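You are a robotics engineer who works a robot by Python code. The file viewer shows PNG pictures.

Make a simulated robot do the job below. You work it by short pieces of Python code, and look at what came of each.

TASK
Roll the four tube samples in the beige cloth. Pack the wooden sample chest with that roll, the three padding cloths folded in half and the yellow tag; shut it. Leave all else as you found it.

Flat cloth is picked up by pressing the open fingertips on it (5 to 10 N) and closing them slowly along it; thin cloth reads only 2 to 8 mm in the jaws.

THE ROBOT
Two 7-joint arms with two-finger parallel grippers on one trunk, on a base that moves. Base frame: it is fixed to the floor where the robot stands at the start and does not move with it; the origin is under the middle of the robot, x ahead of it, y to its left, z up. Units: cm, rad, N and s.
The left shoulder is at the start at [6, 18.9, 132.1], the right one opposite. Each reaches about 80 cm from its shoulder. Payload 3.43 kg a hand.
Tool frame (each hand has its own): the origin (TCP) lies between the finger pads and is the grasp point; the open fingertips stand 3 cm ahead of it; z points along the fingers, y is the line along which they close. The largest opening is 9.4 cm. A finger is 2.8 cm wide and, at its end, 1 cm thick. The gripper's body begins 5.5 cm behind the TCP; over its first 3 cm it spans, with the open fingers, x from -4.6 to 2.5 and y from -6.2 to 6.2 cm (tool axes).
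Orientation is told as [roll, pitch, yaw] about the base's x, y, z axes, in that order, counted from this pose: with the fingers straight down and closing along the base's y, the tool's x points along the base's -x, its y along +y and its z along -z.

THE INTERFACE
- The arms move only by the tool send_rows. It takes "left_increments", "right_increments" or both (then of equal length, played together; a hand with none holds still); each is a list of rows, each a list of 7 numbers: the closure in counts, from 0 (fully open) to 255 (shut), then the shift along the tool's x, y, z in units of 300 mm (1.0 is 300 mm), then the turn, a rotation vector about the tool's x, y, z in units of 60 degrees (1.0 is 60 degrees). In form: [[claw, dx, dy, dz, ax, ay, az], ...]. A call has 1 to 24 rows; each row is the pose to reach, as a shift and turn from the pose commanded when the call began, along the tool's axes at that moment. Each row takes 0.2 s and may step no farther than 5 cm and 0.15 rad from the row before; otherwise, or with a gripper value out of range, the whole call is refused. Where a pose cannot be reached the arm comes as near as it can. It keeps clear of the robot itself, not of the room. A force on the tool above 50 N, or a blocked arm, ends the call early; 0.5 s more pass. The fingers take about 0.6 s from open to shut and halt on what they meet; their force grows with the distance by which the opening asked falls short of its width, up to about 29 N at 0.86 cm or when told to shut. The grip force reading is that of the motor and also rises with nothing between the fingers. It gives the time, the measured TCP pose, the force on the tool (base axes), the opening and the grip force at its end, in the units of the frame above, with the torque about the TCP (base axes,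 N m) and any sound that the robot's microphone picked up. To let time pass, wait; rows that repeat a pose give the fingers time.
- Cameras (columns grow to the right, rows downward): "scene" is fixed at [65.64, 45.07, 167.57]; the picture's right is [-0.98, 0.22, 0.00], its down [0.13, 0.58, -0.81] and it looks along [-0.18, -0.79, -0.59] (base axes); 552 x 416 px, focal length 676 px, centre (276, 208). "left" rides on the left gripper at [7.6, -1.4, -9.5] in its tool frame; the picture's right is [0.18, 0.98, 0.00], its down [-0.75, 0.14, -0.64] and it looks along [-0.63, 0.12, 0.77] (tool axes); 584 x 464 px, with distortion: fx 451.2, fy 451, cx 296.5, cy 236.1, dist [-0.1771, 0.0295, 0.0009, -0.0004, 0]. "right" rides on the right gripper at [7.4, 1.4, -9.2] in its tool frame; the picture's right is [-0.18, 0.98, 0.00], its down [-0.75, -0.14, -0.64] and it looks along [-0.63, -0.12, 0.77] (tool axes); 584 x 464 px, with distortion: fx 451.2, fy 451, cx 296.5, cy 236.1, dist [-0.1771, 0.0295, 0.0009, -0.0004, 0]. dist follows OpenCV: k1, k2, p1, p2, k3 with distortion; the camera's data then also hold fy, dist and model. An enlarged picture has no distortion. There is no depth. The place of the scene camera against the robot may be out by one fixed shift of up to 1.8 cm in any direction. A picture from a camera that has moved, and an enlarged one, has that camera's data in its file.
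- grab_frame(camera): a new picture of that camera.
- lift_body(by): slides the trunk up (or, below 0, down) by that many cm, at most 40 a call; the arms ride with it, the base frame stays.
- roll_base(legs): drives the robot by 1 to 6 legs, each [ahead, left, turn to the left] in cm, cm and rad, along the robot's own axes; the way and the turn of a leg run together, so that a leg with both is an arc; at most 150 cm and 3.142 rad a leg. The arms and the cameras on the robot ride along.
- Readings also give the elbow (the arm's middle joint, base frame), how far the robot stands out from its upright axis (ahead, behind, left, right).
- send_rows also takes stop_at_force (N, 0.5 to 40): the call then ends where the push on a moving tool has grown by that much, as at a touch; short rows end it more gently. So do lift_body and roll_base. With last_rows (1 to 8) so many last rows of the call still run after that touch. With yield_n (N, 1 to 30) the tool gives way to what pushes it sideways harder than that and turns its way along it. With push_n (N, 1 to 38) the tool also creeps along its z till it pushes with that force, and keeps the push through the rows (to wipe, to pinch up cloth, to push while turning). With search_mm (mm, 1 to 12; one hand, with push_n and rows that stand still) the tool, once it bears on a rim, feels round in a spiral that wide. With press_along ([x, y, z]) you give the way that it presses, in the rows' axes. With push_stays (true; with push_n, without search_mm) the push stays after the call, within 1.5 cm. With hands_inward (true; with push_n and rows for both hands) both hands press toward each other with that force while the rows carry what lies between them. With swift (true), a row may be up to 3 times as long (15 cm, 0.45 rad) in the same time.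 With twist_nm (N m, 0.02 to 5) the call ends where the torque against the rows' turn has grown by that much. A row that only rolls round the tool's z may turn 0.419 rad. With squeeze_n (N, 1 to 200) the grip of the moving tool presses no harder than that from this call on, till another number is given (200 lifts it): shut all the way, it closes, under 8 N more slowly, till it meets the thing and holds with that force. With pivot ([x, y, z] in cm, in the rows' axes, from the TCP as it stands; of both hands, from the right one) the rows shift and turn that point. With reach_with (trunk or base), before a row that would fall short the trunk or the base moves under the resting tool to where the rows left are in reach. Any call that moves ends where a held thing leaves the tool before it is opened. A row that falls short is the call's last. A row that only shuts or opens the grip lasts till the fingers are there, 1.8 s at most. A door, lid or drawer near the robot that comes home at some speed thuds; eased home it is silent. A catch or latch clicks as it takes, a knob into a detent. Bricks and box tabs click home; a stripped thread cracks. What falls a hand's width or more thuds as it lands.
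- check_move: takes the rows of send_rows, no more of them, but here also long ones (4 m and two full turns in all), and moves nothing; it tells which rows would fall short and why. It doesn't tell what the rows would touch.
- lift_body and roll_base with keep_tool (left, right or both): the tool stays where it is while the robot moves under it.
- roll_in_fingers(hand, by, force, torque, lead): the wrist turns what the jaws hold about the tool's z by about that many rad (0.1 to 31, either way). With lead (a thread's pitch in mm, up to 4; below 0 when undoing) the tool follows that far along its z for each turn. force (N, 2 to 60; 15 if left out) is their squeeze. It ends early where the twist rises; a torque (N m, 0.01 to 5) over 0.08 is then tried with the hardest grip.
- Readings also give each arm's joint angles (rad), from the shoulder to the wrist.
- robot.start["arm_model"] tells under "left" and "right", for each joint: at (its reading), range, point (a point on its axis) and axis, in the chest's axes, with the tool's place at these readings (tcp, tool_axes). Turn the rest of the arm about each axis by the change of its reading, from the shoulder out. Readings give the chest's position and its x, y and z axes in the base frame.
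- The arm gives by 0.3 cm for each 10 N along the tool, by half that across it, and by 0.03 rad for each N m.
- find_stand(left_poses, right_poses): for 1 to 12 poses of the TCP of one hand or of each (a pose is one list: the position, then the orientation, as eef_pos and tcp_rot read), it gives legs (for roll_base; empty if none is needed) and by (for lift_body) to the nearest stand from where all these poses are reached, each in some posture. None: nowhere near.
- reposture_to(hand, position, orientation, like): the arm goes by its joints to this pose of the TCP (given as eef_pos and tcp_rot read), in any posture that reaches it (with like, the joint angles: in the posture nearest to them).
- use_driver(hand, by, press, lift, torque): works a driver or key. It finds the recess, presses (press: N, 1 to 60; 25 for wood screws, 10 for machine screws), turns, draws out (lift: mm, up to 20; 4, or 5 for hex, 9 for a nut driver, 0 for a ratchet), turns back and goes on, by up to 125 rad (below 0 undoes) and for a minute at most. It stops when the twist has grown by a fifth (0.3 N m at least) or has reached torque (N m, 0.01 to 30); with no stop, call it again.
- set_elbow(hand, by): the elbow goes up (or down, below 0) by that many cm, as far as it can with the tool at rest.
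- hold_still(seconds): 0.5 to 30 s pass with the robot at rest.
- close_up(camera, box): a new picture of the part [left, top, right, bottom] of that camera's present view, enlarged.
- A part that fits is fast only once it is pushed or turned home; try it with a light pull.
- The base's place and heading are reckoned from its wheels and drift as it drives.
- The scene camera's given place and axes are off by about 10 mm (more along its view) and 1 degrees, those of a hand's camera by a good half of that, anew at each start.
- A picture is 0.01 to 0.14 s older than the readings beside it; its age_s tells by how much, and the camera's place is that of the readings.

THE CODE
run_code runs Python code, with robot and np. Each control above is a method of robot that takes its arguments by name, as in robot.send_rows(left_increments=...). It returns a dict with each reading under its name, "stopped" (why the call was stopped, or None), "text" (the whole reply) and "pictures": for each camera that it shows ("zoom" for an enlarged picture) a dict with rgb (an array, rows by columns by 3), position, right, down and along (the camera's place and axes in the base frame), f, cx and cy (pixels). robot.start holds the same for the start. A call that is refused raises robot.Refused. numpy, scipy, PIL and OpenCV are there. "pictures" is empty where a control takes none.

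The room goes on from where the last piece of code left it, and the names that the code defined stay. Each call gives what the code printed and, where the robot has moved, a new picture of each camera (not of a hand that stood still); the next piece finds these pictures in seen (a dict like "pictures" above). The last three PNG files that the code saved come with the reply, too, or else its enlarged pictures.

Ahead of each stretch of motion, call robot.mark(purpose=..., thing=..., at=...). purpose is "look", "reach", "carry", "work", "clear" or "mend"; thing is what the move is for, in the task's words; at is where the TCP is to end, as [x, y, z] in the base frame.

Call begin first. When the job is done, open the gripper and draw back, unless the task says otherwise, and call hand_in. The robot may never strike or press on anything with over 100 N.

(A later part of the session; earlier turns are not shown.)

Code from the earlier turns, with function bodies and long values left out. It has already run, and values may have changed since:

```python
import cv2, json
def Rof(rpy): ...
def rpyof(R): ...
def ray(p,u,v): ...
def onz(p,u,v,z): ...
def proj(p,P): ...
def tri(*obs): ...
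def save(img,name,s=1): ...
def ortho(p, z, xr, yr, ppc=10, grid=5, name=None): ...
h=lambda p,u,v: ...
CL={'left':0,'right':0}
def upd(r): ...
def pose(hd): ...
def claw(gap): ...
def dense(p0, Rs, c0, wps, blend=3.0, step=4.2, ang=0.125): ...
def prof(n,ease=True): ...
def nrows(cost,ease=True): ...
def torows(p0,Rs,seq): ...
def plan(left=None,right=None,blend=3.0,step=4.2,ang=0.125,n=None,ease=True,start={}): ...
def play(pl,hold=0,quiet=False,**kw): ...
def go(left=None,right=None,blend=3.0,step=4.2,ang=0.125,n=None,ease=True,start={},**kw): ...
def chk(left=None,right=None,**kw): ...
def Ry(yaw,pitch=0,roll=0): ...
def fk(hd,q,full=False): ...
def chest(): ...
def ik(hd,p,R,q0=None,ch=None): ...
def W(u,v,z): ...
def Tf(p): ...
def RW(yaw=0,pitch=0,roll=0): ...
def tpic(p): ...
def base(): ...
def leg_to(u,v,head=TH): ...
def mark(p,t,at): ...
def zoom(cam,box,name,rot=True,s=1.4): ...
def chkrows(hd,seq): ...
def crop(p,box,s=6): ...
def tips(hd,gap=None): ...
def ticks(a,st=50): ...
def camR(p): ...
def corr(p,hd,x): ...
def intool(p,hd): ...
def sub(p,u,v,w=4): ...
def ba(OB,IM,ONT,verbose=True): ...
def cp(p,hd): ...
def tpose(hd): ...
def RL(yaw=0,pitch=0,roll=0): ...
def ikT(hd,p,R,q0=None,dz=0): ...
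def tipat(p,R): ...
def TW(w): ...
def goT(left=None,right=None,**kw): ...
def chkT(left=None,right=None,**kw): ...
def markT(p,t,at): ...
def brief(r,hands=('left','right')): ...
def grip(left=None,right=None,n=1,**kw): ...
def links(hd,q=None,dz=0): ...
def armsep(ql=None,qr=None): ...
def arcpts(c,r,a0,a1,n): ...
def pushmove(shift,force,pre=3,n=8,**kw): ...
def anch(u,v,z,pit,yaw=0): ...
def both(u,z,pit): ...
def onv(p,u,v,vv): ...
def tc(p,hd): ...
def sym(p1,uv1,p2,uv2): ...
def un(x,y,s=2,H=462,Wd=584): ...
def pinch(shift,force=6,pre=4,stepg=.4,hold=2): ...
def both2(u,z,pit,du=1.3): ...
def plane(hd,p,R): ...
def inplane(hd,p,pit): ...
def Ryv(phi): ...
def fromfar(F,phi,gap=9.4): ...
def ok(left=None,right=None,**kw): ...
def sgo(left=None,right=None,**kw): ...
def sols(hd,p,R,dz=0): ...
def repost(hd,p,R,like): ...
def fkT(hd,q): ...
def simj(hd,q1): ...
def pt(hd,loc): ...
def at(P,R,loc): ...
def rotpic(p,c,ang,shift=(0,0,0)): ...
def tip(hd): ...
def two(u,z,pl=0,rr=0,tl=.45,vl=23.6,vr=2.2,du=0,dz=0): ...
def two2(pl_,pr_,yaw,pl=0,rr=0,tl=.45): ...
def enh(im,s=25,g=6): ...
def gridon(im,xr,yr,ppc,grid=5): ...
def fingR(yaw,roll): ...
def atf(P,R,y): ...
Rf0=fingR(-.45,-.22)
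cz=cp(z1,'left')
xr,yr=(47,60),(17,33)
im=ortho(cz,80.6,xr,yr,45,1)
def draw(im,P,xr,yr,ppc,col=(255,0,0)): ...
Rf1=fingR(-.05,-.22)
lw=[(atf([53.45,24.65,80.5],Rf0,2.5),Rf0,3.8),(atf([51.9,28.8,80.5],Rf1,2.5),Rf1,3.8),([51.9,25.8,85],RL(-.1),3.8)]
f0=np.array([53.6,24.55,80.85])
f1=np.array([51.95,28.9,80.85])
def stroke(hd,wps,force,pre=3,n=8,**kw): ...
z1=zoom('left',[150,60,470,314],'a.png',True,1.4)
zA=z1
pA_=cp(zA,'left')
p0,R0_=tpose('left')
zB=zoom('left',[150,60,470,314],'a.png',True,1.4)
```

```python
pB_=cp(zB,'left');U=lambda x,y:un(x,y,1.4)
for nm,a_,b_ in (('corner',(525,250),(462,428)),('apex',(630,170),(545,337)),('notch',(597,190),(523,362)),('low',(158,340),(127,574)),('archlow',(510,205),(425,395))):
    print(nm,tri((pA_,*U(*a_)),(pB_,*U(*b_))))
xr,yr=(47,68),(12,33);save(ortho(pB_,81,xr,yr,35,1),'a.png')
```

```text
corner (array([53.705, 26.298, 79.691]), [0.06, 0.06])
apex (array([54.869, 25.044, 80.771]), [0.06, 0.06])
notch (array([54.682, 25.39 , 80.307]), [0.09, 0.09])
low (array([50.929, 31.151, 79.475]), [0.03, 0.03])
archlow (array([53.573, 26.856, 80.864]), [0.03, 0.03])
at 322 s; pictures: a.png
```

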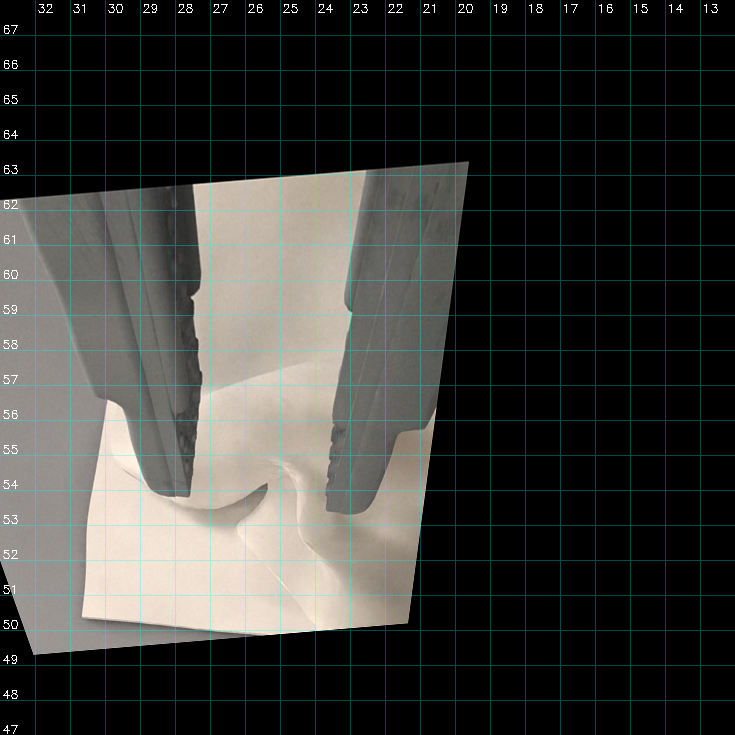

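```python
Rg=RL(-.12);e3=Rg[:,1]
gl=np.array([50.2,24.3,84.0]);tr_=tip('right');Rr2=fingR(-.16,.10);print(Rr2[:,2],tr_)
markT('reach','both layers of the white padding cloth',gl)
r=sgo([([50.6,24.5,86.2],Rg,3.5),(gl,Rg,3.5)],[(tipat(tr_+[0,0,.35],Rr2),Rr2,0)],blend=1,step=2)
markT('work','pinch both layers of the white padding cloth',gl-1.5*e3)
r=pinch({'left':-1.5*e3},pre=3,force=7);print(armsep())
```

```text
[ 0.016  0.099 -0.995] [49.379  9.14  80.16 ]
t 324.0 stopped: None
  left T [50.31 24.4  84.02] [-0.002  0.    -0.122] F [-0.3  0.2  0.5] gap 3.47 g 0.1 q [-0.07  0.98  0.95  1.22 -0.56 -0.    0.5 ]
  right T [49.37  8.85 83.31] [ 0.103  0.    -0.158] F [-0.2 -0.   0.7] gap 0.37 g 8.4 q [-0.56  1.58 -0.19  1.82 -0.55 -0.15  1.27]
t 327.0 stopped: None
  left T [50.24 22.85 83.38] [ 0.    -0.007 -0.12 ] F [1.1 1.  8. ] gap 0.27 g 12.0 q [-0.12  0.99  0.98  1.17 -0.52  0.    0.52]
(np.float64(14.0), array([50., 23., 83.]), array([49.,  9., 83.]))
at 327 s; pictures: scene, right, left
```

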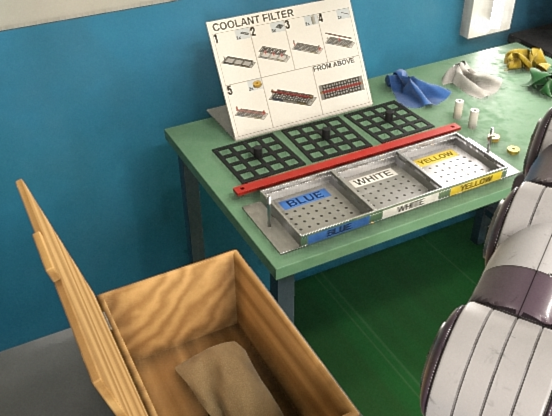

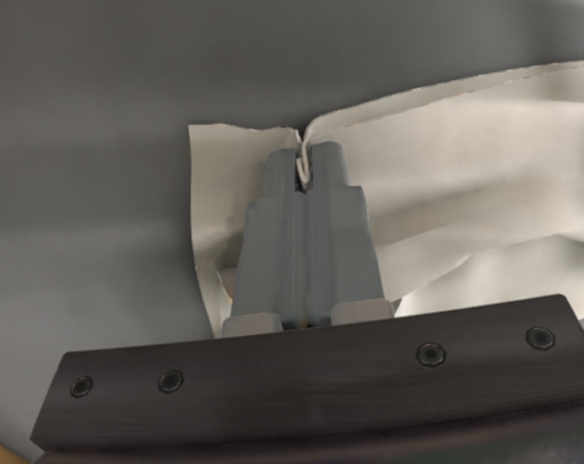

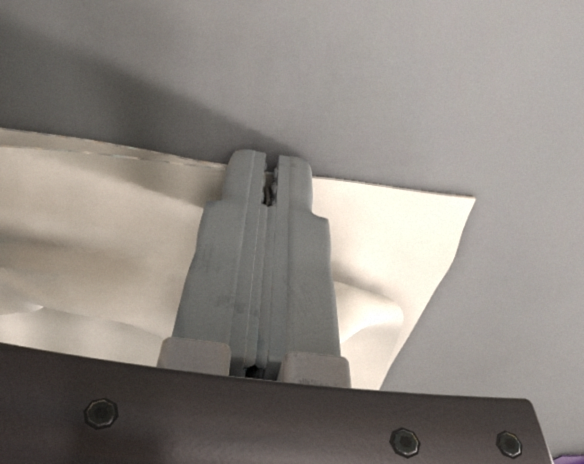

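```python
markT('mend','corner of the white padding cloth',[51.3,28,90.3])
tl_=tip('left');tr_=tip('right')
lw=[(tipat(tl_+[.3,.8,3],Rg),Rg,0),(tipat([51.5,28.0,87.3],Rg),Rg,0)]
rw=[(tipat(tr_+[.3,.9,2.5],Rr2),Rr2,0),(tipat([50.6,14.6,85.6],Rr2),Rr2,0)]
r=sgo(lw,rw,blend=1.5,step=2.2);print(armsep())
zA=zoom('left',[130,20,500,314],'a.png',True,1.4)
```

```text
t 329.3 stopped: None
  left T [51.51 28.   90.04] [ 0.002  0.002 -0.12 ] F [-0.2 -0.1  0.3] gap 0.27 g 12.1 q [ 0.04  0.97  0.8   1.37 -0.59  0.    0.42]
  right T [50.59 14.29 88.5 ] [ 0.105 -0.002 -0.158] F [-0.3  0.1  0.2] gap 0.37 g 8.3 q [-0.66  1.56 -0.21  1.7  -1.73 -0.07  2.57]
(np.float64(13.8), array([51., 28., 90.]), array([50., 14., 89.]))
at 329 s; pictures: scene, right, left, a.png
```

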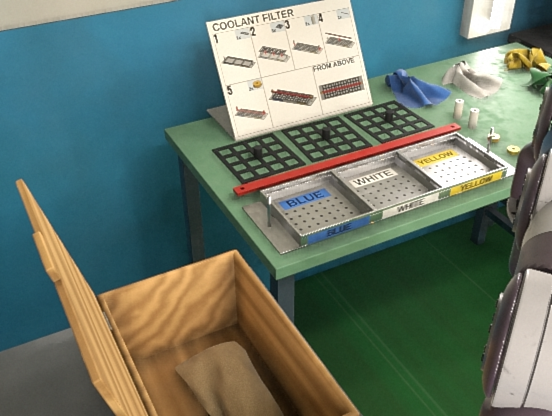

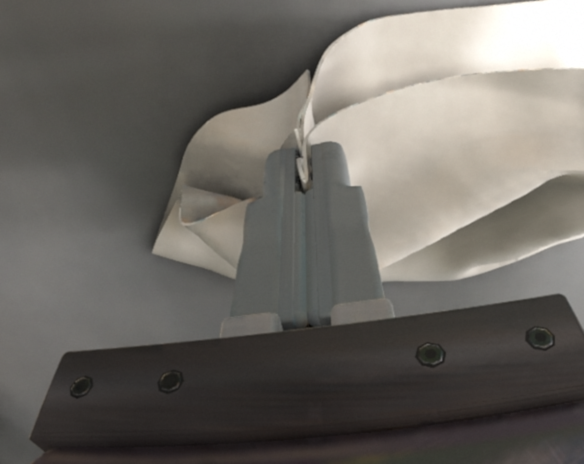

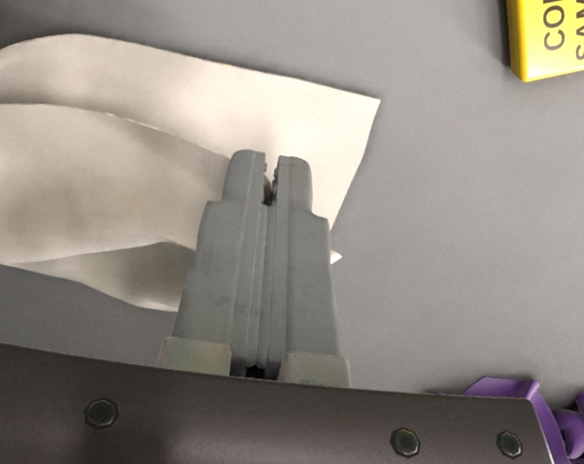

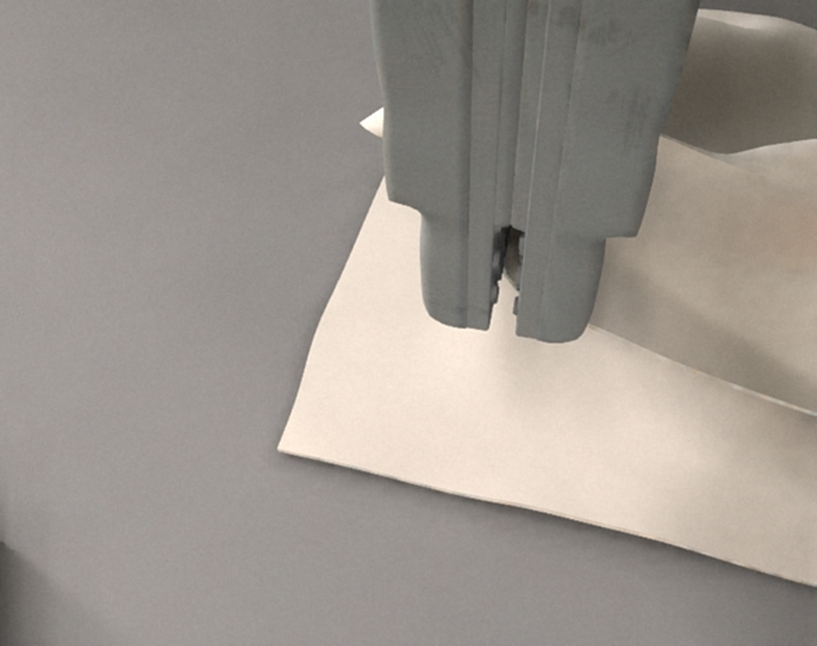

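```python
cA=cp(zA,'left')
for zz in (80.4,82,84,86): print(zz,onz(cA,*U(360,123),zz).round(1))
print(onz(cA,*U(279,450),80.3).round(1),onz(cA,*U(810,584),80.3).round(1))
Lp=seen['left'];Rp_=seen['right']
a=ortho(cp(Lp,'left'),80.5,(42,72),(-2,40),14,5);b=ortho(cp(Rp_,'right'),80.3,(42,72),(-2,40),14,5)
save(np.hstack([a,b]),'a.png')
zb=zoom('right',[130,20,584,380],'b.png',True,1.6)
```

```text
80.4 [60.3 32.3 80.4]
82 [58.8 32.  82. ]
84 [57.  31.6 84. ]
86 [55.2 31.2 86. ]
[50.9 32.8 80.3] [48.9 22.  80.3]
at 329 s; pictures: a.png, b.png
```

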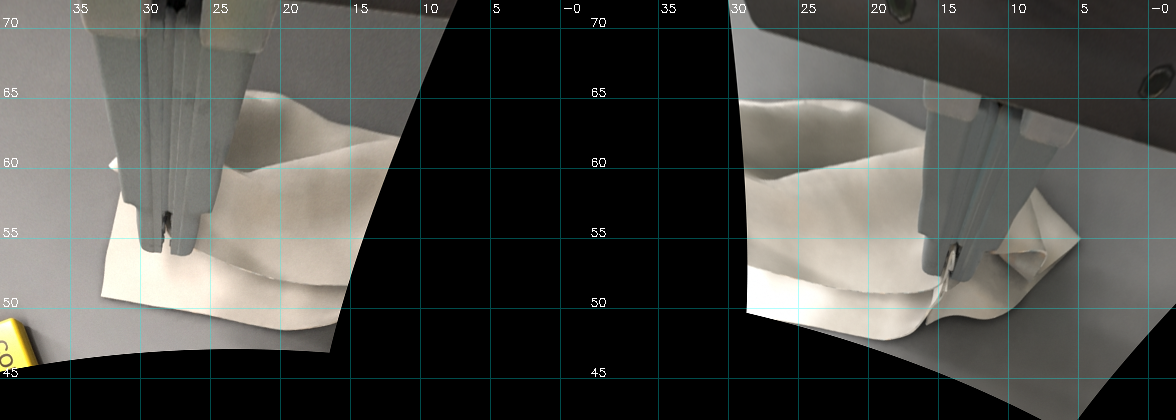

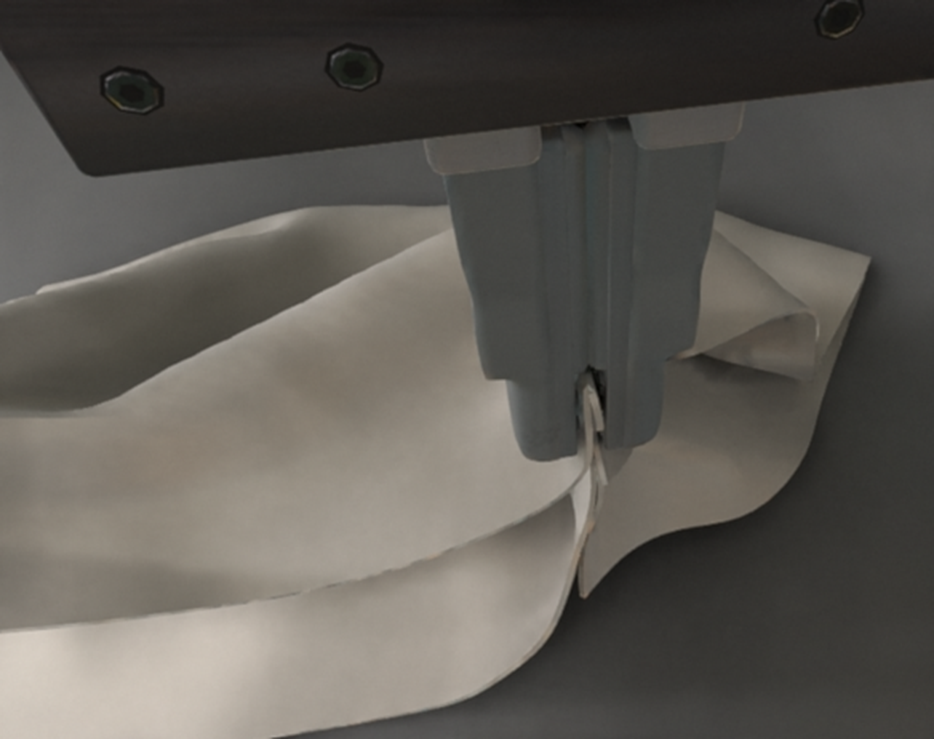

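```python
markT('mend','lay the white padding cloth down to refold it',[48.3,11,83.9])
Rr3=fingR(-.16,.04)
lw=[(tipat([50.5,21.6,87.0],Rg),Rg,0),(tipat([52,25.0,85.5],Rg),Rg,0)]
rw=[(tipat([48.6,7.5,85.0],Rr3),Rr3,0),(tipat([48.2,11.0,80.9],Rr3),Rr3,0)]
r=sgo(lw,rw,blend=1.0,step=2.4);print(armsep())
r=sgo(None,[(tipat([48.2,10.0,81.2],Rr3),Rr3,3.2),(tipat([47.0,7.5,87],RL(-.1)),RL(-.1),3.0)],blend=.8,step=2.5)
lw=[(tipat([56,25.5,90],Rg),Rg,0),(tipat([63,24,90],Rg),Rg,0),(tipat([66,23,86],Rg),Rg,0)]
r=sgo(lw,None,blend=3,step=3.5)
Lp=robot.grab_frame(camera='left')['pictures']['left'];Rp_=robot.grab_frame(camera='right')['pictures']['right']
a=ortho(cp(Lp,'left'),80.5,(40,75),(-2,40),14,5);b=ortho(cp(Rp_,'right'),80.3,(40,75),(-2,40),14,5)
save(np.hstack([a,b]),'a.png')
```

```text
t 331.0 stopped: None
  left T [51.78 24.97 88.46] [-0.004  0.004 -0.123] F [-2.  -6.  -1.8] gap 0.27 g 12.2 q [-0.05  0.99  0.7   1.46 -0.54 -0.    0.45]
  right T [48.21 11.04 84.04] [ 0.038 -0.002 -0.163] F [1.8 5.5 2.6] gap 0.37 g 8.7 q [-0.66  1.38  0.25  1.5  -1.14 -0.03  1.96]
(np.float64(14.5), array([52., 25., 89.]), array([48., 11., 88.]))
t 332.3 stopped: None
  right T [46.85  7.27 89.91] [-0.002  0.    -0.102] F [-0.2 -0.3  0.1] gap 2.89 g 0.1 q [-0.61  0.99  0.62  1.53 -1.13  0.    1.85]
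t 334.5 stopped: None
  left T [66.05 22.98 88.97] [ 0.     0.004 -0.122] F [-0.1  0.2  0.1] gap 0.27 g 12.0 q [-0.08  1.57 -0.23  1.39 -0.    0.42 -0.05]
at 334 s; pictures: scene, right, left, a.png
```

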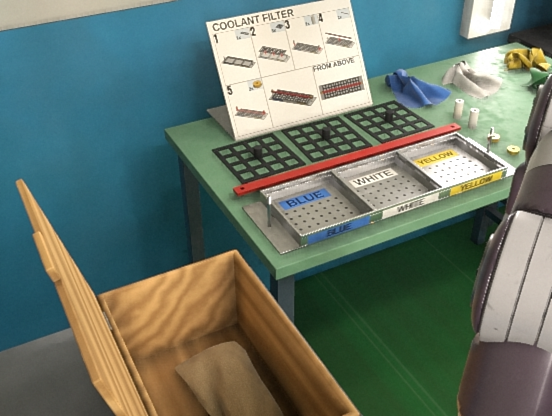

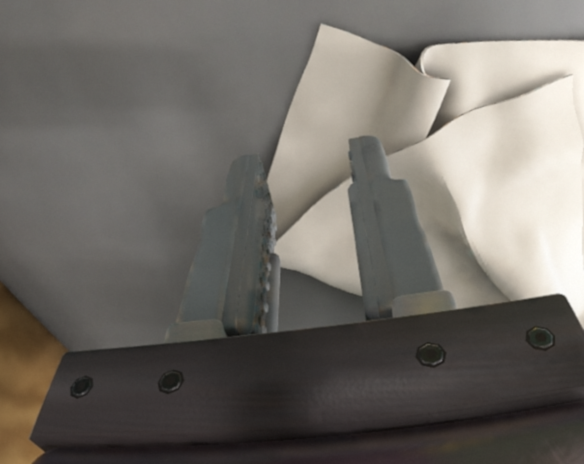

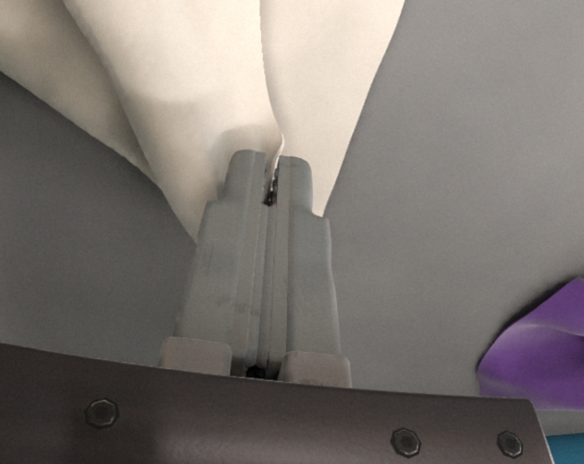

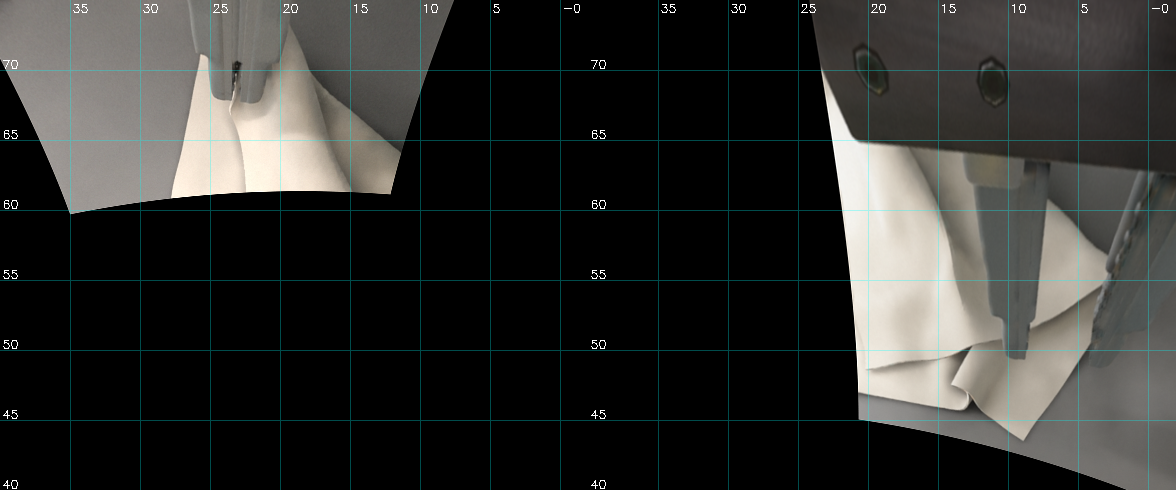

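```python
r=grip(left=3.0)
markT('reach','lower corners of the white padding cloth',[49,26,84])
Rc=RL(-.68)
r=sgo([([62,25,92],Rg,3.0),([48.5,26.5,90],Rg,3.0)],[([45.6,9.9,87.5],Rc,2.9)],blend=3)
print(armsep())
Lp=robot.grab_frame(camera='left')['pictures']['left'];Rp_=robot.grab_frame(camera='right')['pictures']['right']
a=ortho(cp(Lp,'left'),80.3,(38,65),(0,36),18,5);b=ortho(cp(Rp_,'right'),80.1,(38,65),(0,36),18,5)
save(np.hstack([a,b]),'a.png')
```

```text
t 335.1 stopped: None
  left T [66.04 22.98 88.95] [ 0.     0.005 -0.122] F [-0.2  0.1  0.3] gap 2.96 g 0.0 q [-0.08  1.57 -0.23  1.39  0.    0.42 -0.05]
t 336.8 stopped: None
  left T [48.44 26.48 90.02] [-0.003 -0.004 -0.12 ] F [-0.4  0.2  0.5] gap 2.96 g 0.1 q [ 0.    1.28  0.06  2.05 -0.01 -0.25 -0.12]
  right T [45.58  9.91 87.45] [-0.003 -0.002 -0.679] F [-0.1 -0.3  0.2] gap 2.89 g 0.0 q [-0.7   1.1   0.57  1.48 -0.76  0.    2.15]
(np.float64(16.9), array([ 48.,  27., 109.]), array([ 45.,  10., 108.]))
at 337 s; pictures: scene, right, left, a.png
```

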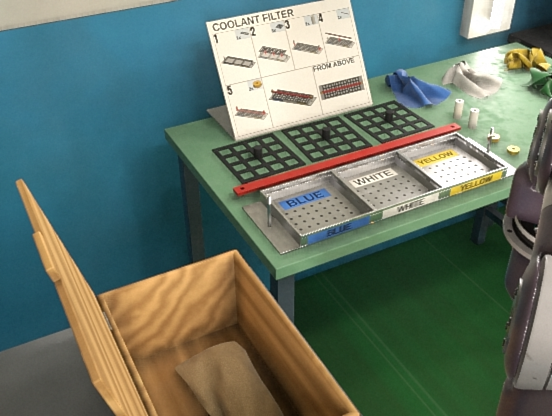

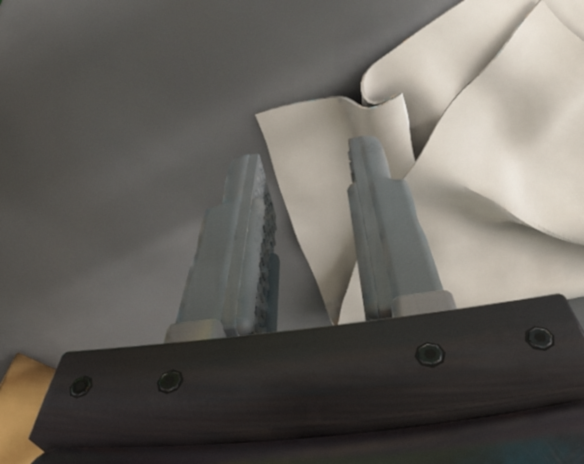

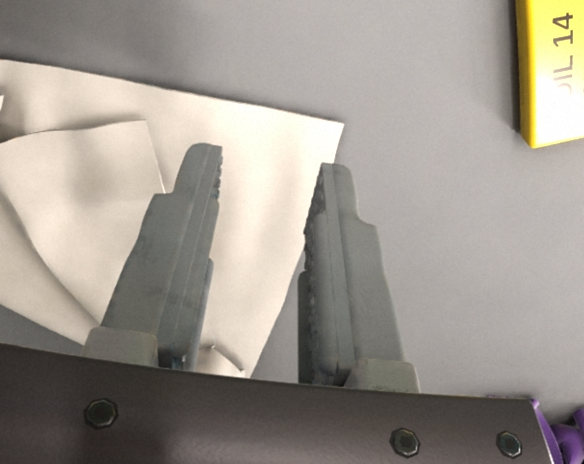

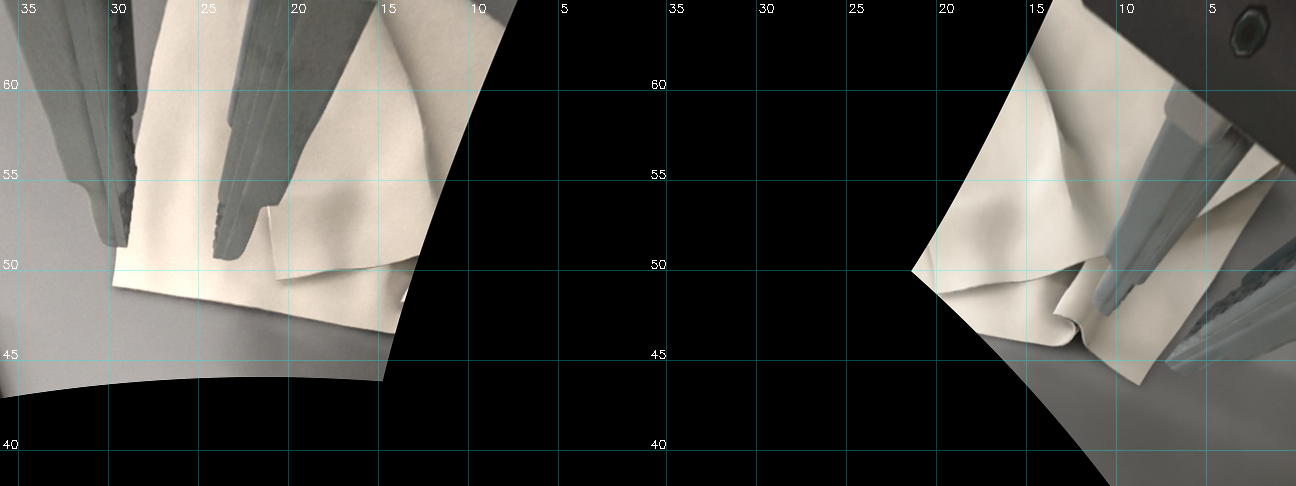

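```python
def cornerpinch(c,yaw,side,a=2.3,b=1.5):
    e_=np.array([-np.sin(yaw),np.cos(yaw),0]);n_=np.array([np.cos(yaw),np.sin(yaw),0]);return np.array([c[0],c[1],0])-side*a*e_+b*n_
gl=cornerpinch((49.1,29.8),-.165,1,2.35)+[0,0,83.85];gr=cornerpinch((43.65,8.7),-.64,-1,1.95)+[0,0,83.6]
print(gl,gr)
Rgl=RL(-.165);Rgr=fingR(-.64,.02)
r=sgo([(gl+[0,0,2],Rgl,3.0),(gl,Rgl,3.0)],[(gr+[0,0,1.5],Rgr,2.9),(gr,Rgr,2.9)],blend=1,step=3)
markT('work','pinch the corners of the white padding cloth',gl)
r=pinch({'left':[0,0,0],'right':[0,0,0]},pre=3);print(armsep())
```

```text
[50.194 27.236 83.85 ] [46.018  9.368 83.6  ]
t 338.0 stopped: None
  left T [50.19 27.25 83.8 ] [ 0.002 -0.001 -0.162] F [-0.1  0.3  0.3] gap 2.96 g 0.0 q [ 0.02  1.47  0.05  1.81  0.01 -0.19 -0.2 ]
  right T [45.98  9.35 83.67] [ 0.023  0.007 -0.638] F [-0.1 -0.2  0.3] gap 2.89 g 0.1 q [-0.67  1.17  0.68  1.28 -0.78 -0.02  2.09]
t 345.5 stopped: None
  left T [50.22 27.23 83.34] [ 0.     0.    -0.165] F [-0.3  0.2  5.8] gap 0.0 g 22.6 q [ 0.02  1.49  0.05  1.79 -0.   -0.18 -0.2 ]
  right T [46.01  9.38 83.04] [ 0.019  0.005 -0.642] F [-0.1 -1.1  5.4] gap 0.0 g 22.4 q [-0.67  1.21  0.65  1.27 -0.77 -0.01  2.09]
(np.float64(18.3), array([50., 27., 83.]), array([46.,  9., 83.]))
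at 346 s; pictures: scene, right, left
```

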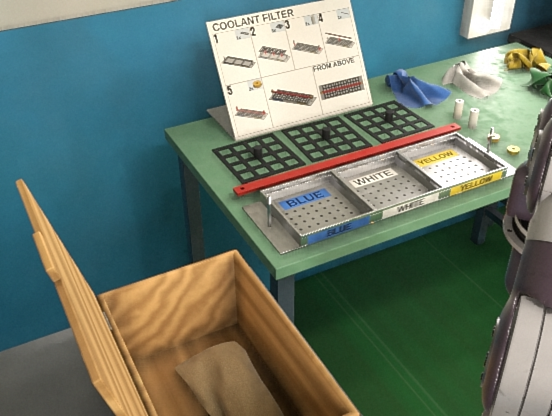

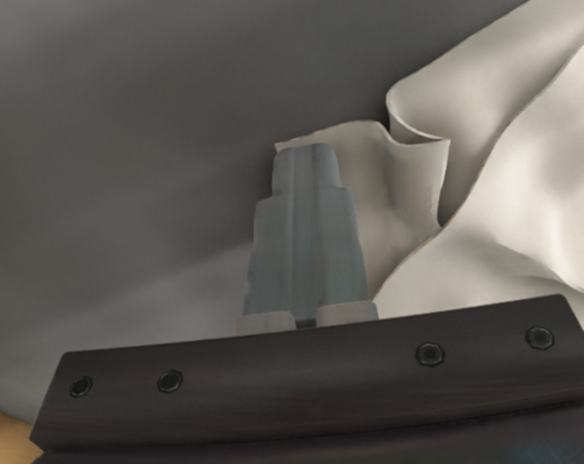

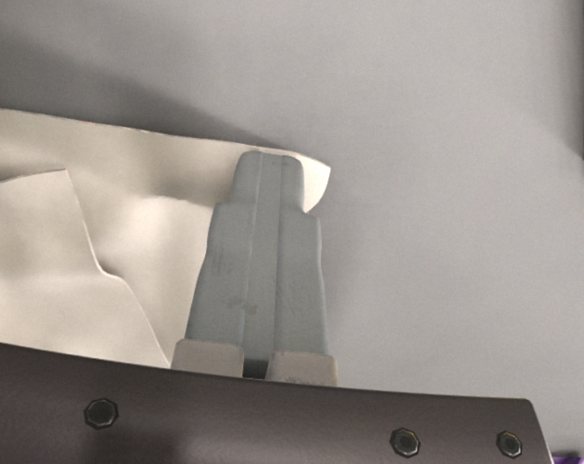

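```python
markT('mend','corners of the white padding cloth',[46.1,3.2,83.1])
zr0=tpose('right')[0][2]
r=stroke('right',[([46.1,3.2,zr0],RL(-.165),0)],4,pre=1,n=8)
pl0,_=tpose('left');pr0,_=tpose('right');e4=Rgl[:,1]
r=sgo([(pl0+[0,0,1],Rgl,0),(pl0+[0,0,1.6]-1.3*e4,Rgl,4.2)],[(pr0+[0,0,1],Rgl,0),(pr0+[0,0,1.6]+2.3*e4,Rgl,4.2)],blend=.5,step=2,n=5)
Lp=robot.grab_frame(camera='left')['pictures']['left'];Rp_=robot.grab_frame(camera='right')['pictures']['right']
a=ortho(cp(Lp,'left'),80.3,(42,57),(16,34),36,1);b=ortho(cp(Rp_,'right'),80.1,(40,55),(-2,16),36,1)
for im_,hd,xr,yr in ((a,'left',(42,57),(16,34)),(b,'right',(40,55),(-2,16))):
    for y0,y1 in ((2.1,3.1),(-2.1,-3.1)): draw(im_,[pt(hd,[x_,y_,3]) for x_,y_ in ((-1.3,y0),(1.3,y0),(1.3,y1),(-1.3,y1))],xr,yr,36)
save(np.hstack([a,b]),'a.png')
```

```text
t 347.8 stopped: None
  right T [46.08  3.15 83.07] [ 0.003  0.002 -0.158] F [-0.2 -0.   2.3] gap 0.0 g 22.6 q [-0.51  1.03  1.01  1.1  -1.05 -0.    1.73]
t 349.4 stopped: None
  left T [50.02 25.93 84.66] [ 0.005  0.002 -0.165] F [-0.1  0.7  0.1] gap 4.22 g 0.1 q [-0.02  1.44  0.06  1.83  0.04 -0.2  -0.18]
  right T [46.48  5.43 84.53] [-0.003 -0.003 -0.165] F [-0.3 -0.1  0.3] gap 4.18 g 0.1 q [-0.57  1.05  0.87  1.22 -1.    0.01  1.74]
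at 349 s; pictures: scene, right, left, a.png
```

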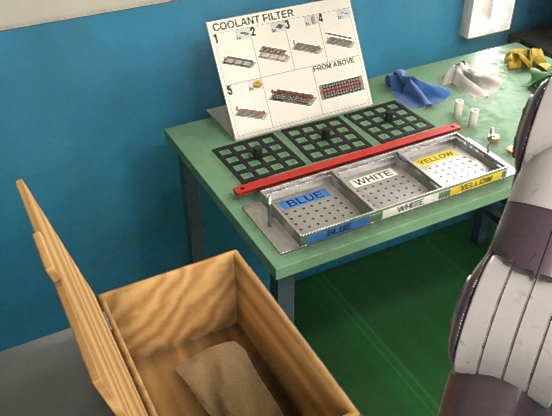

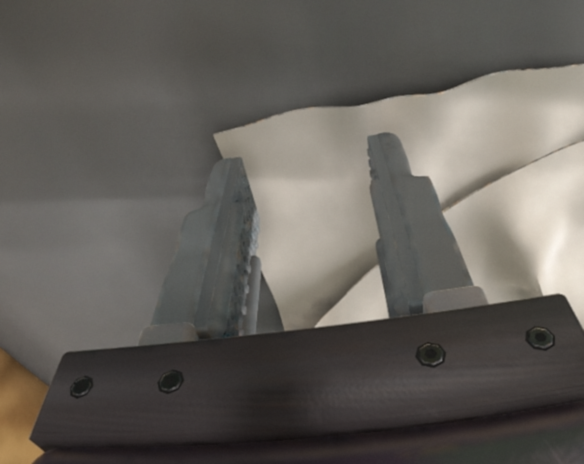

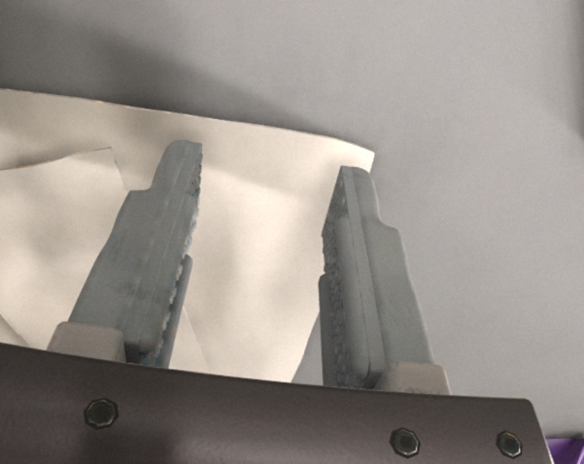

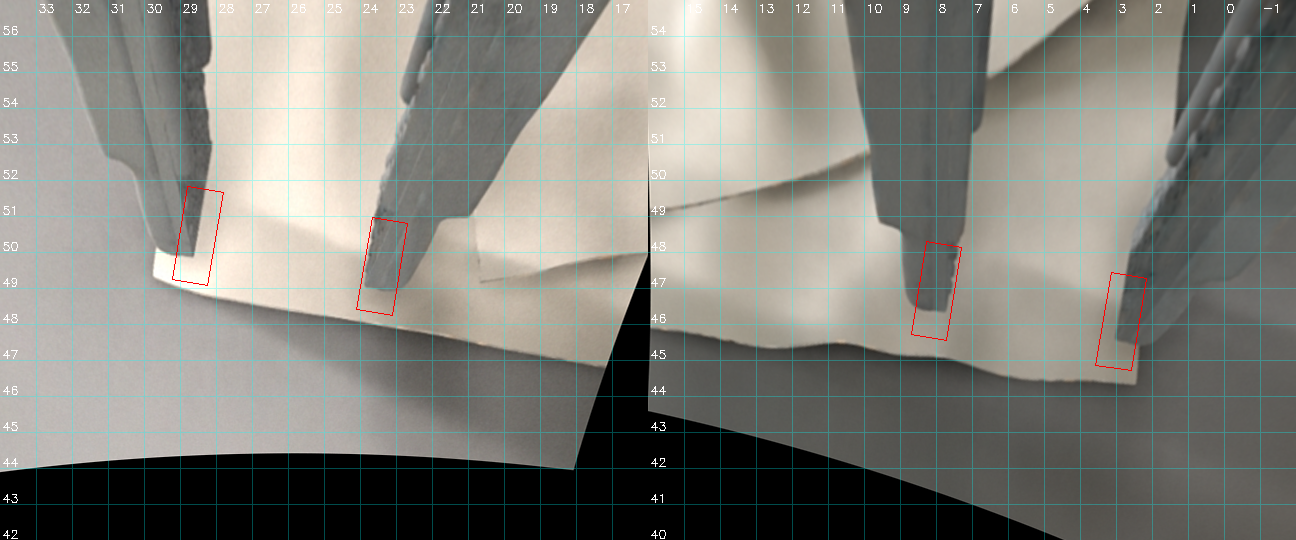

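```python
pl0,_=tpose('left');pr0,_=tpose('right')
markT('work','pinch the corners of the white padding cloth',pl0-1.8*e4-[0,0,1.3])
r=sgo([([pl0[0]-.1,pl0[1],83.8],Rgl,4.2)],[([pr0[0]-.15,pr0[1]+.1,83.55],Rgl,4.2)],n=2)
r=pinch({'left':-1.8*e4,'right':1.8*e4},pre=3,force=7,stepg=.38);print(armsep())
```

```text
t 350.2 stopped: None
  left T [49.9  26.   83.82] [ 0.002 -0.005 -0.165] F [-0.3  0.3  0.2] gap 4.22 g 0.1 q [-0.02  1.46  0.07  1.81  0.01 -0.21 -0.16]
  right T [46.27  5.51 83.58] [ 0.004 -0.004 -0.165] F [-0.5 -0.2  0.3] gap 4.18 g 0.0 q [-0.57  1.07  0.9   1.17 -1.    0.    1.74]
t 353.8 stopped: None
  left T [49.61 24.16 83.35] [ 0.004 -0.002 -0.167] F [0.2 0.9 5.1] gap 0.24 g 28.5 q [-0.08  1.48  0.07  1.79  0.02 -0.21 -0.11]
  right T [46.65  7.28 83.03] [-0.002  0.    -0.171] F [-0.7 -1.8  6.4] gap 0.27 g 21.6 q [-0.61  1.2   0.68  1.27 -0.96  0.    1.75]
(np.float64(17.1), array([ 50.,  24., 104.]), array([ 47.,   7., 104.]))
at 354 s; pictures: scene, right, left
```

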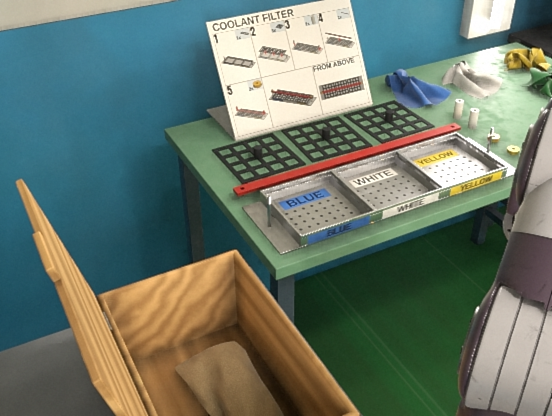

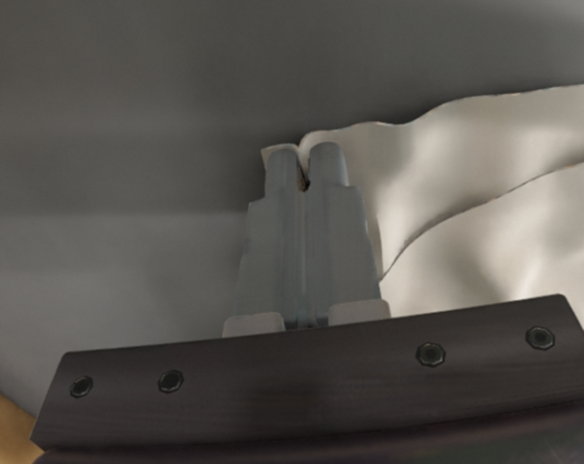

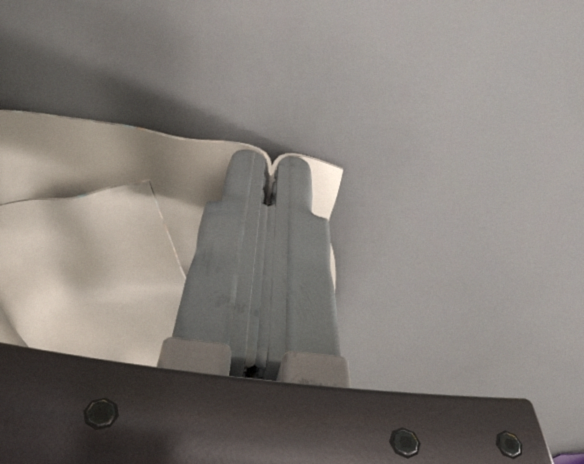

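```python
def pair(u,z,vc=15.6,sep=17.7,yaw=0,pl=0,pr=0,g=0):
    e_=np.array([-np.sin(yaw),np.cos(yaw),0]);c_=np.array([u,vc,z]);Rl_=RL(yaw,pl);Rr__=RL(yaw,pr)
    return (tipat(c_+e_*sep/2,Rl_),Rl_,g),(tipat(c_-e_*sep/2,Rr__),Rr__,g)
def pairs(L): return [x[0] for x in L],[x[1] for x in L]
lw,rw=pairs([pair(49.5,86,15.7,17.2,-.15),pair(52,100,15.7,17.5,-.05),pair(50,111,15.7,17.6,0),pair(44,114,15.7,17.7,0,.12,0)])
print(ok(lw,rw,step=3.5))
for w in (0,1,2,3):
    ql=ikT('left',lw[w][0],lw[w][1],[0,.7,.4,1.8,0,-.3,0])[0];qr=ikT('right',rw[w][0],rw[w][1],[-.6,.7,.4,1.8,0,-.3,.6])[0];print(ql.round(2),qr.round(2),armsep(ql,qr)[0])
```

```text
True
[-0.08  1.09  0.47  1.67  0.01 -0.09 -0.09] [-0.58  1.1   0.47  1.57  0.08  0.01  0.65] 17.2
[-0.07  0.67  0.39  1.94 -0.01  0.14  0.01] [-0.52  0.74  0.34  1.81  0.    0.25  0.58] 17.5
[-0.07  0.34  0.29  2.15 -0.    0.36  0.06] [-0.54  0.44  0.26  1.97  0.    0.47  0.55] 17.6
[-0.07  0.21  0.26  2.29  0.01  0.51  0.05] [-0.65  0.26  0.25  2.17  0.    0.46  0.65] 17.7
at 354 s; pictures: scene
```

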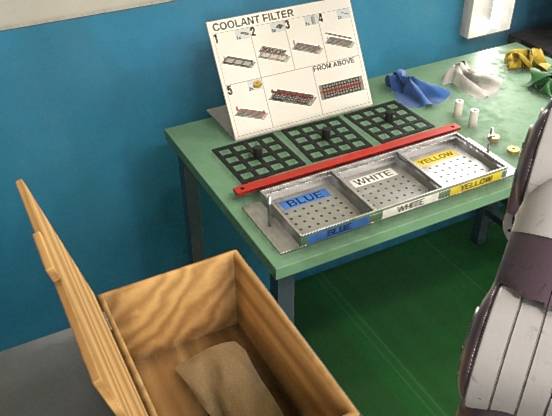

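```python
markT('work','lift the white padding cloth to fold it',lw[-1][0])
r=sgo(lw,rw,step=3.5)
r=upd(robot.hold_still(seconds=0.8))
Lp=robot.grab_frame(camera='left')['pictures']['left'];Rp_=robot.grab_frame(camera='right')['pictures']['right']
save(np.hstack([Lp['rgb'][::-1,::-1],Rp_['rgb'][::-1,::-1]]),'a.png',1.2)
```

```text
t 357.8 stopped: None
  left T [ 44.41  24.67 116.72] [-0.009  0.121 -0.001] F [0.1 0.3 0.4] gap 0.24 g 29.7 q [-0.06  0.4  -0.09  2.48  0.03  0.47  0.02]
  right T [ 43.96   6.68 116.78] [ 0.007  0.    -0.001] F [-0.1 -0.3  0.2] gap 0.27 g 21.4 q [-0.64  0.1   0.52  2.01  0.01  0.5   0.64]
at 359 s; pictures: scene, right, left, a.png
```

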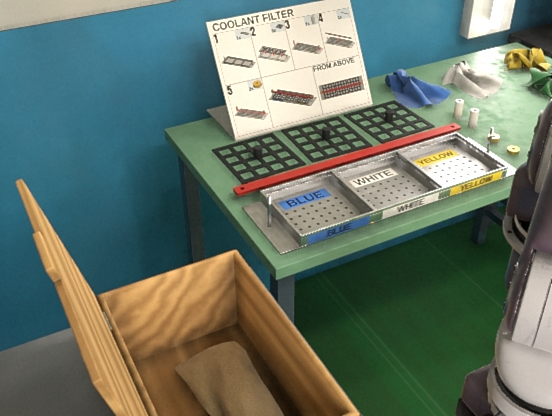

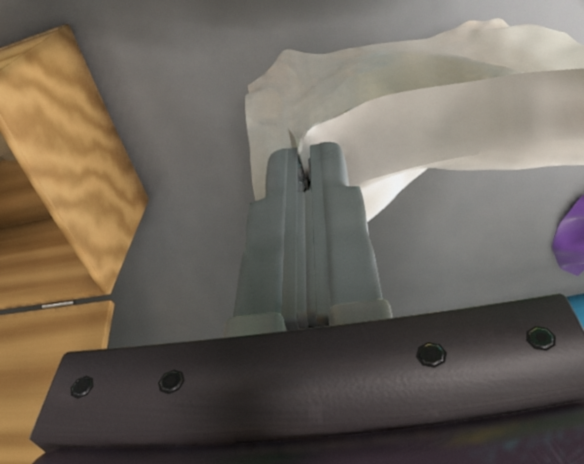

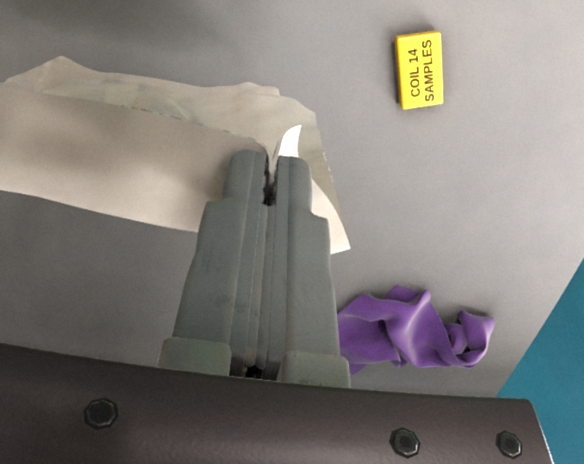

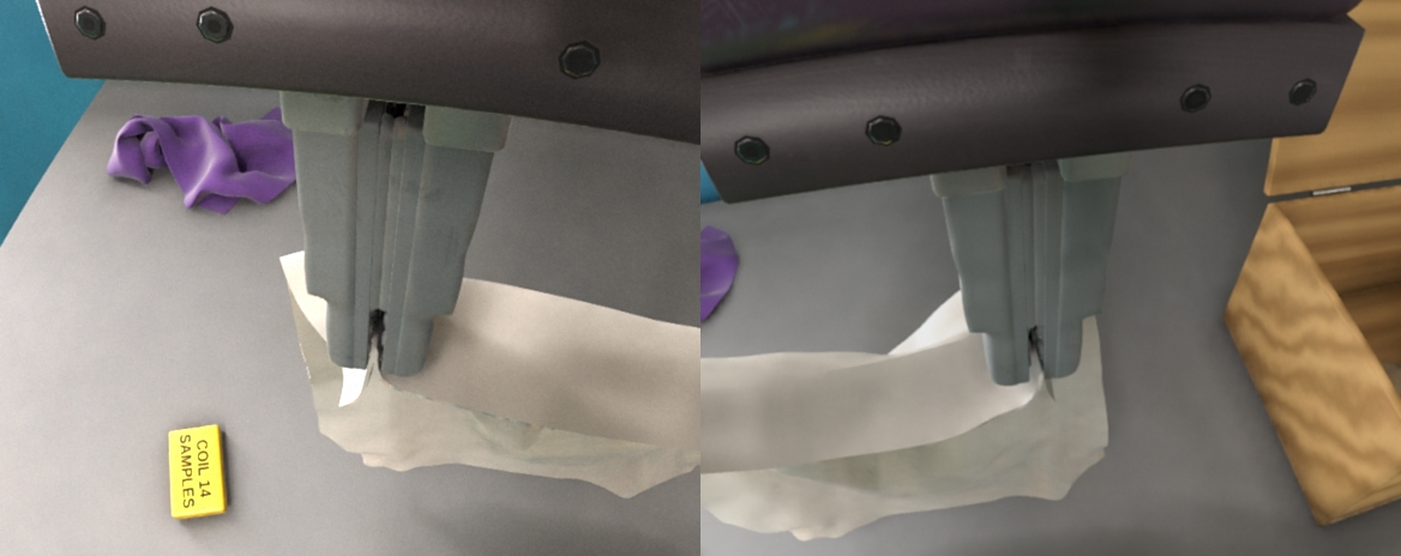

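```python
zA=zoom('left',[0,0,380,300],'a.png',True,1.8);zB=zoom('right',[204,0,584,300],'b.png',True,1.8);print(zA['rgb'].shape)
```

```text
(462, 584, 3)
at 360 s; pictures: a.png, b.png
```

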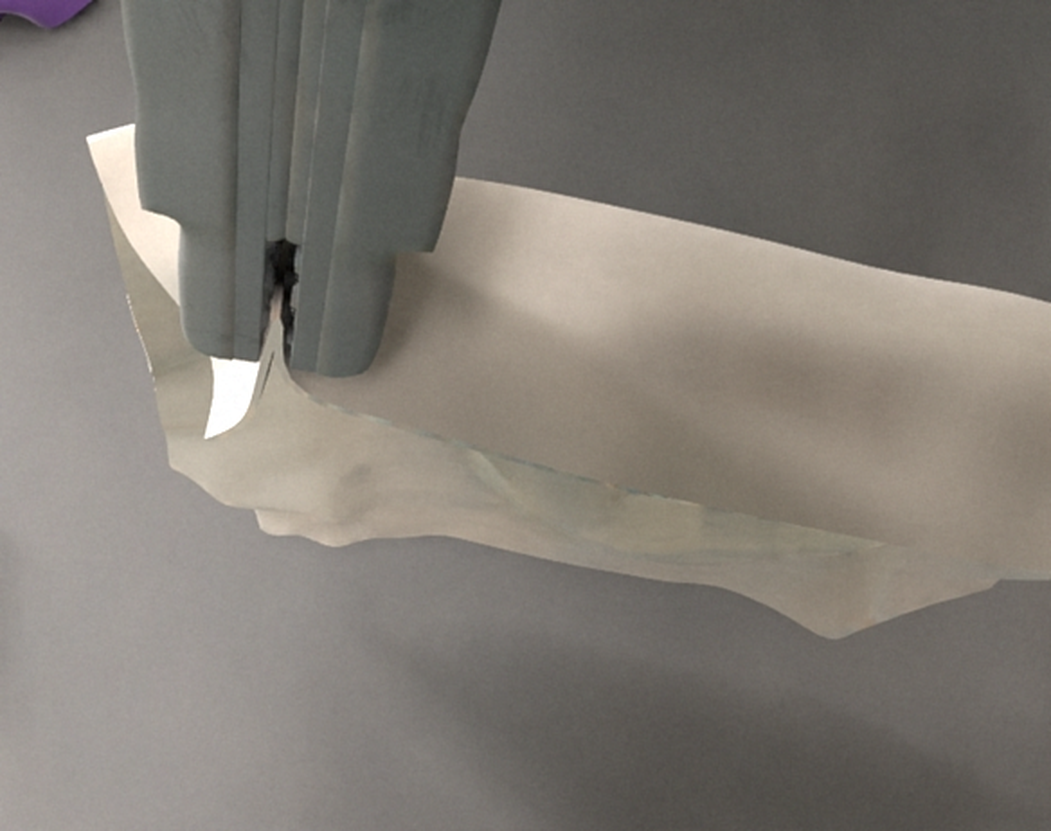

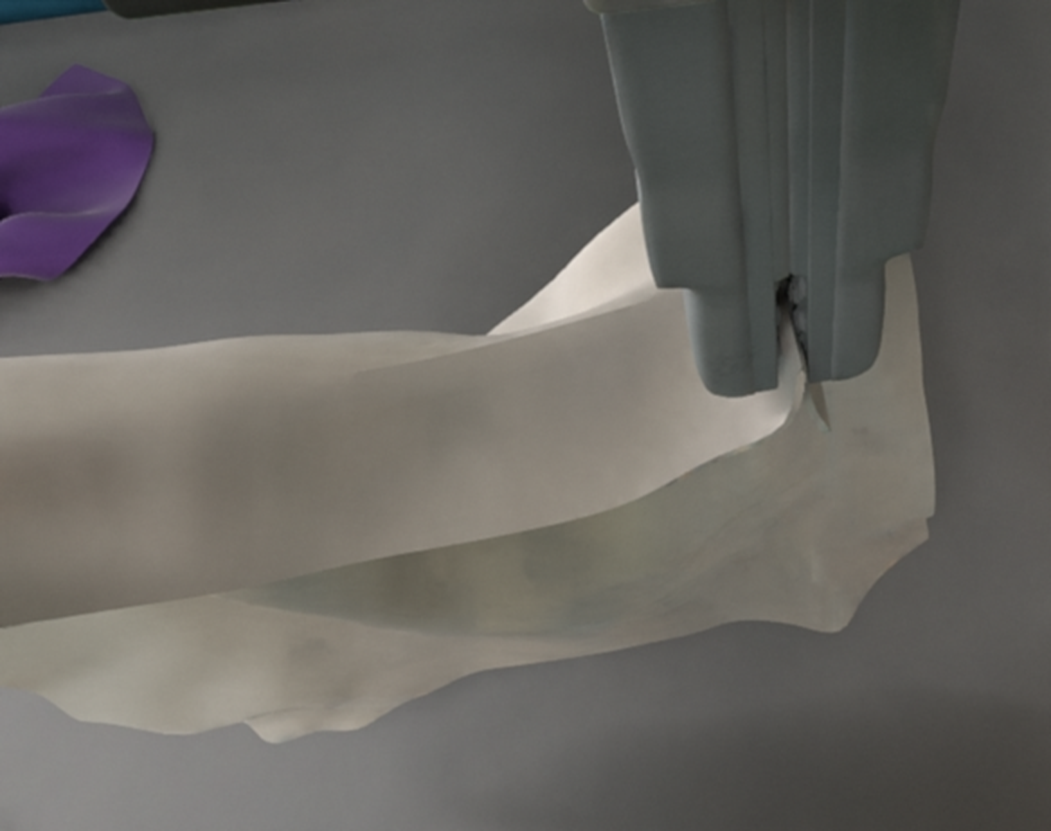

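```python
cA=cp(zA,'left');cB=cp(zB,'right');U=lambda x,y:un(x,y,1.8)
for nm,a_,b_ in (('ridgeR',(833,637),(838,631)),('leftbit',(262,530),(272,741)),('left2',(335,545),(355,729)),('leftedge',(170,465),(75,718))):
    print(nm,tri((cA,*U(*a_)),(cB,*U(*b_))))
print(onz(cB,*U(926,538),85),onz(cA,*U(262,530),85))
```

```text
ridgeR (array([48.004,  4.654, 85.093]), [0.06, 0.06])
leftbit (array([48.252, 25.197, 84.426]), [0.05, 0.05])
left2 (array([48.206, 22.379, 84.225]), [0.09, 0.09])
leftedge (array([47.993, 28.398, 91.26 ]), [0.08, 0.08])
[50.769  0.549 85.   ] [48.159 25.18  85.   ]
at 360 s; pictures: none, as the robot has not moved
```

```python
L_=[pair(41.5,112.3,15.7,17.8,0,.05,0),pair(44,110,15.7,17.8),pair(50,107.3,15.7,17.8),pair(55.5,102.8,15.7,17.8),pair(62.5,96,15.7,17.8),pair(67.5,91,15.7,17.8)]
lw,rw=pairs(L_)
markT('work','fold the white padding cloth in half',lw[-1][0])
r=sgo(lw,rw,step=2.4,blend=2)
lw,rw=pairs([pair(63,91.5,15.7,17.8),pair(57,89.5,15.7,17.8),pair(54.5,87.5,15.7,17.8)])
markT('work','fold the white padding cloth in half',lw[-1][0])
r=sgo(lw,rw,step=2.4,blend=2)
def views(xr,yr,ppc=16,z=80.3,grid=5):
    global Lp,Rp_
    Lp=robot.grab_frame(camera='left')['pictures']['left'];Rp_=robot.grab_frame(camera='right')['pictures']['right']
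    a=ortho(cp(Lp,'left'),z,xr,yr,ppc,grid);b=ortho(cp(Rp_,'right'),z-.2,xr,yr,ppc,grid);save(np.hstack([a,b]),'a.png')
views((44,74),(-4,36))
```

```text
t 364.4 stopped: None
  left T [67.49 24.74 93.96] [0.003 0.003 0.006] F [-0.4  0.2  0.2] gap 0.24 g 29.4 q [-0.04  1.36 -0.09  1.38 -0.01  0.49  0.04]
  right T [67.43  6.82 93.93] [-0.003 -0.002 -0.003] F [-0.4 -0.3  0. ] gap 0.27 g 21.5 q [-0.37  1.26  0.3   0.92 -0.01  0.66  0.38]
t 366.5 stopped: None
  left T [54.51 24.59 90.44] [-0.     0.004 -0.005] F [0.1 0.2 0.1] gap 0.24 g 29.4 q [-0.06  1.2   0.16  1.79 -0.07  0.    0.11]
  right T [54.56  6.71 90.61] [-0.     0.005  0.006] F [-0.2 -0.   0.1] gap 0.27 g 20.8 q [-0.48  1.    0.6   1.3   0.01  0.24  0.48]
at 367 s; pictures: scene, right, left, a.png
```

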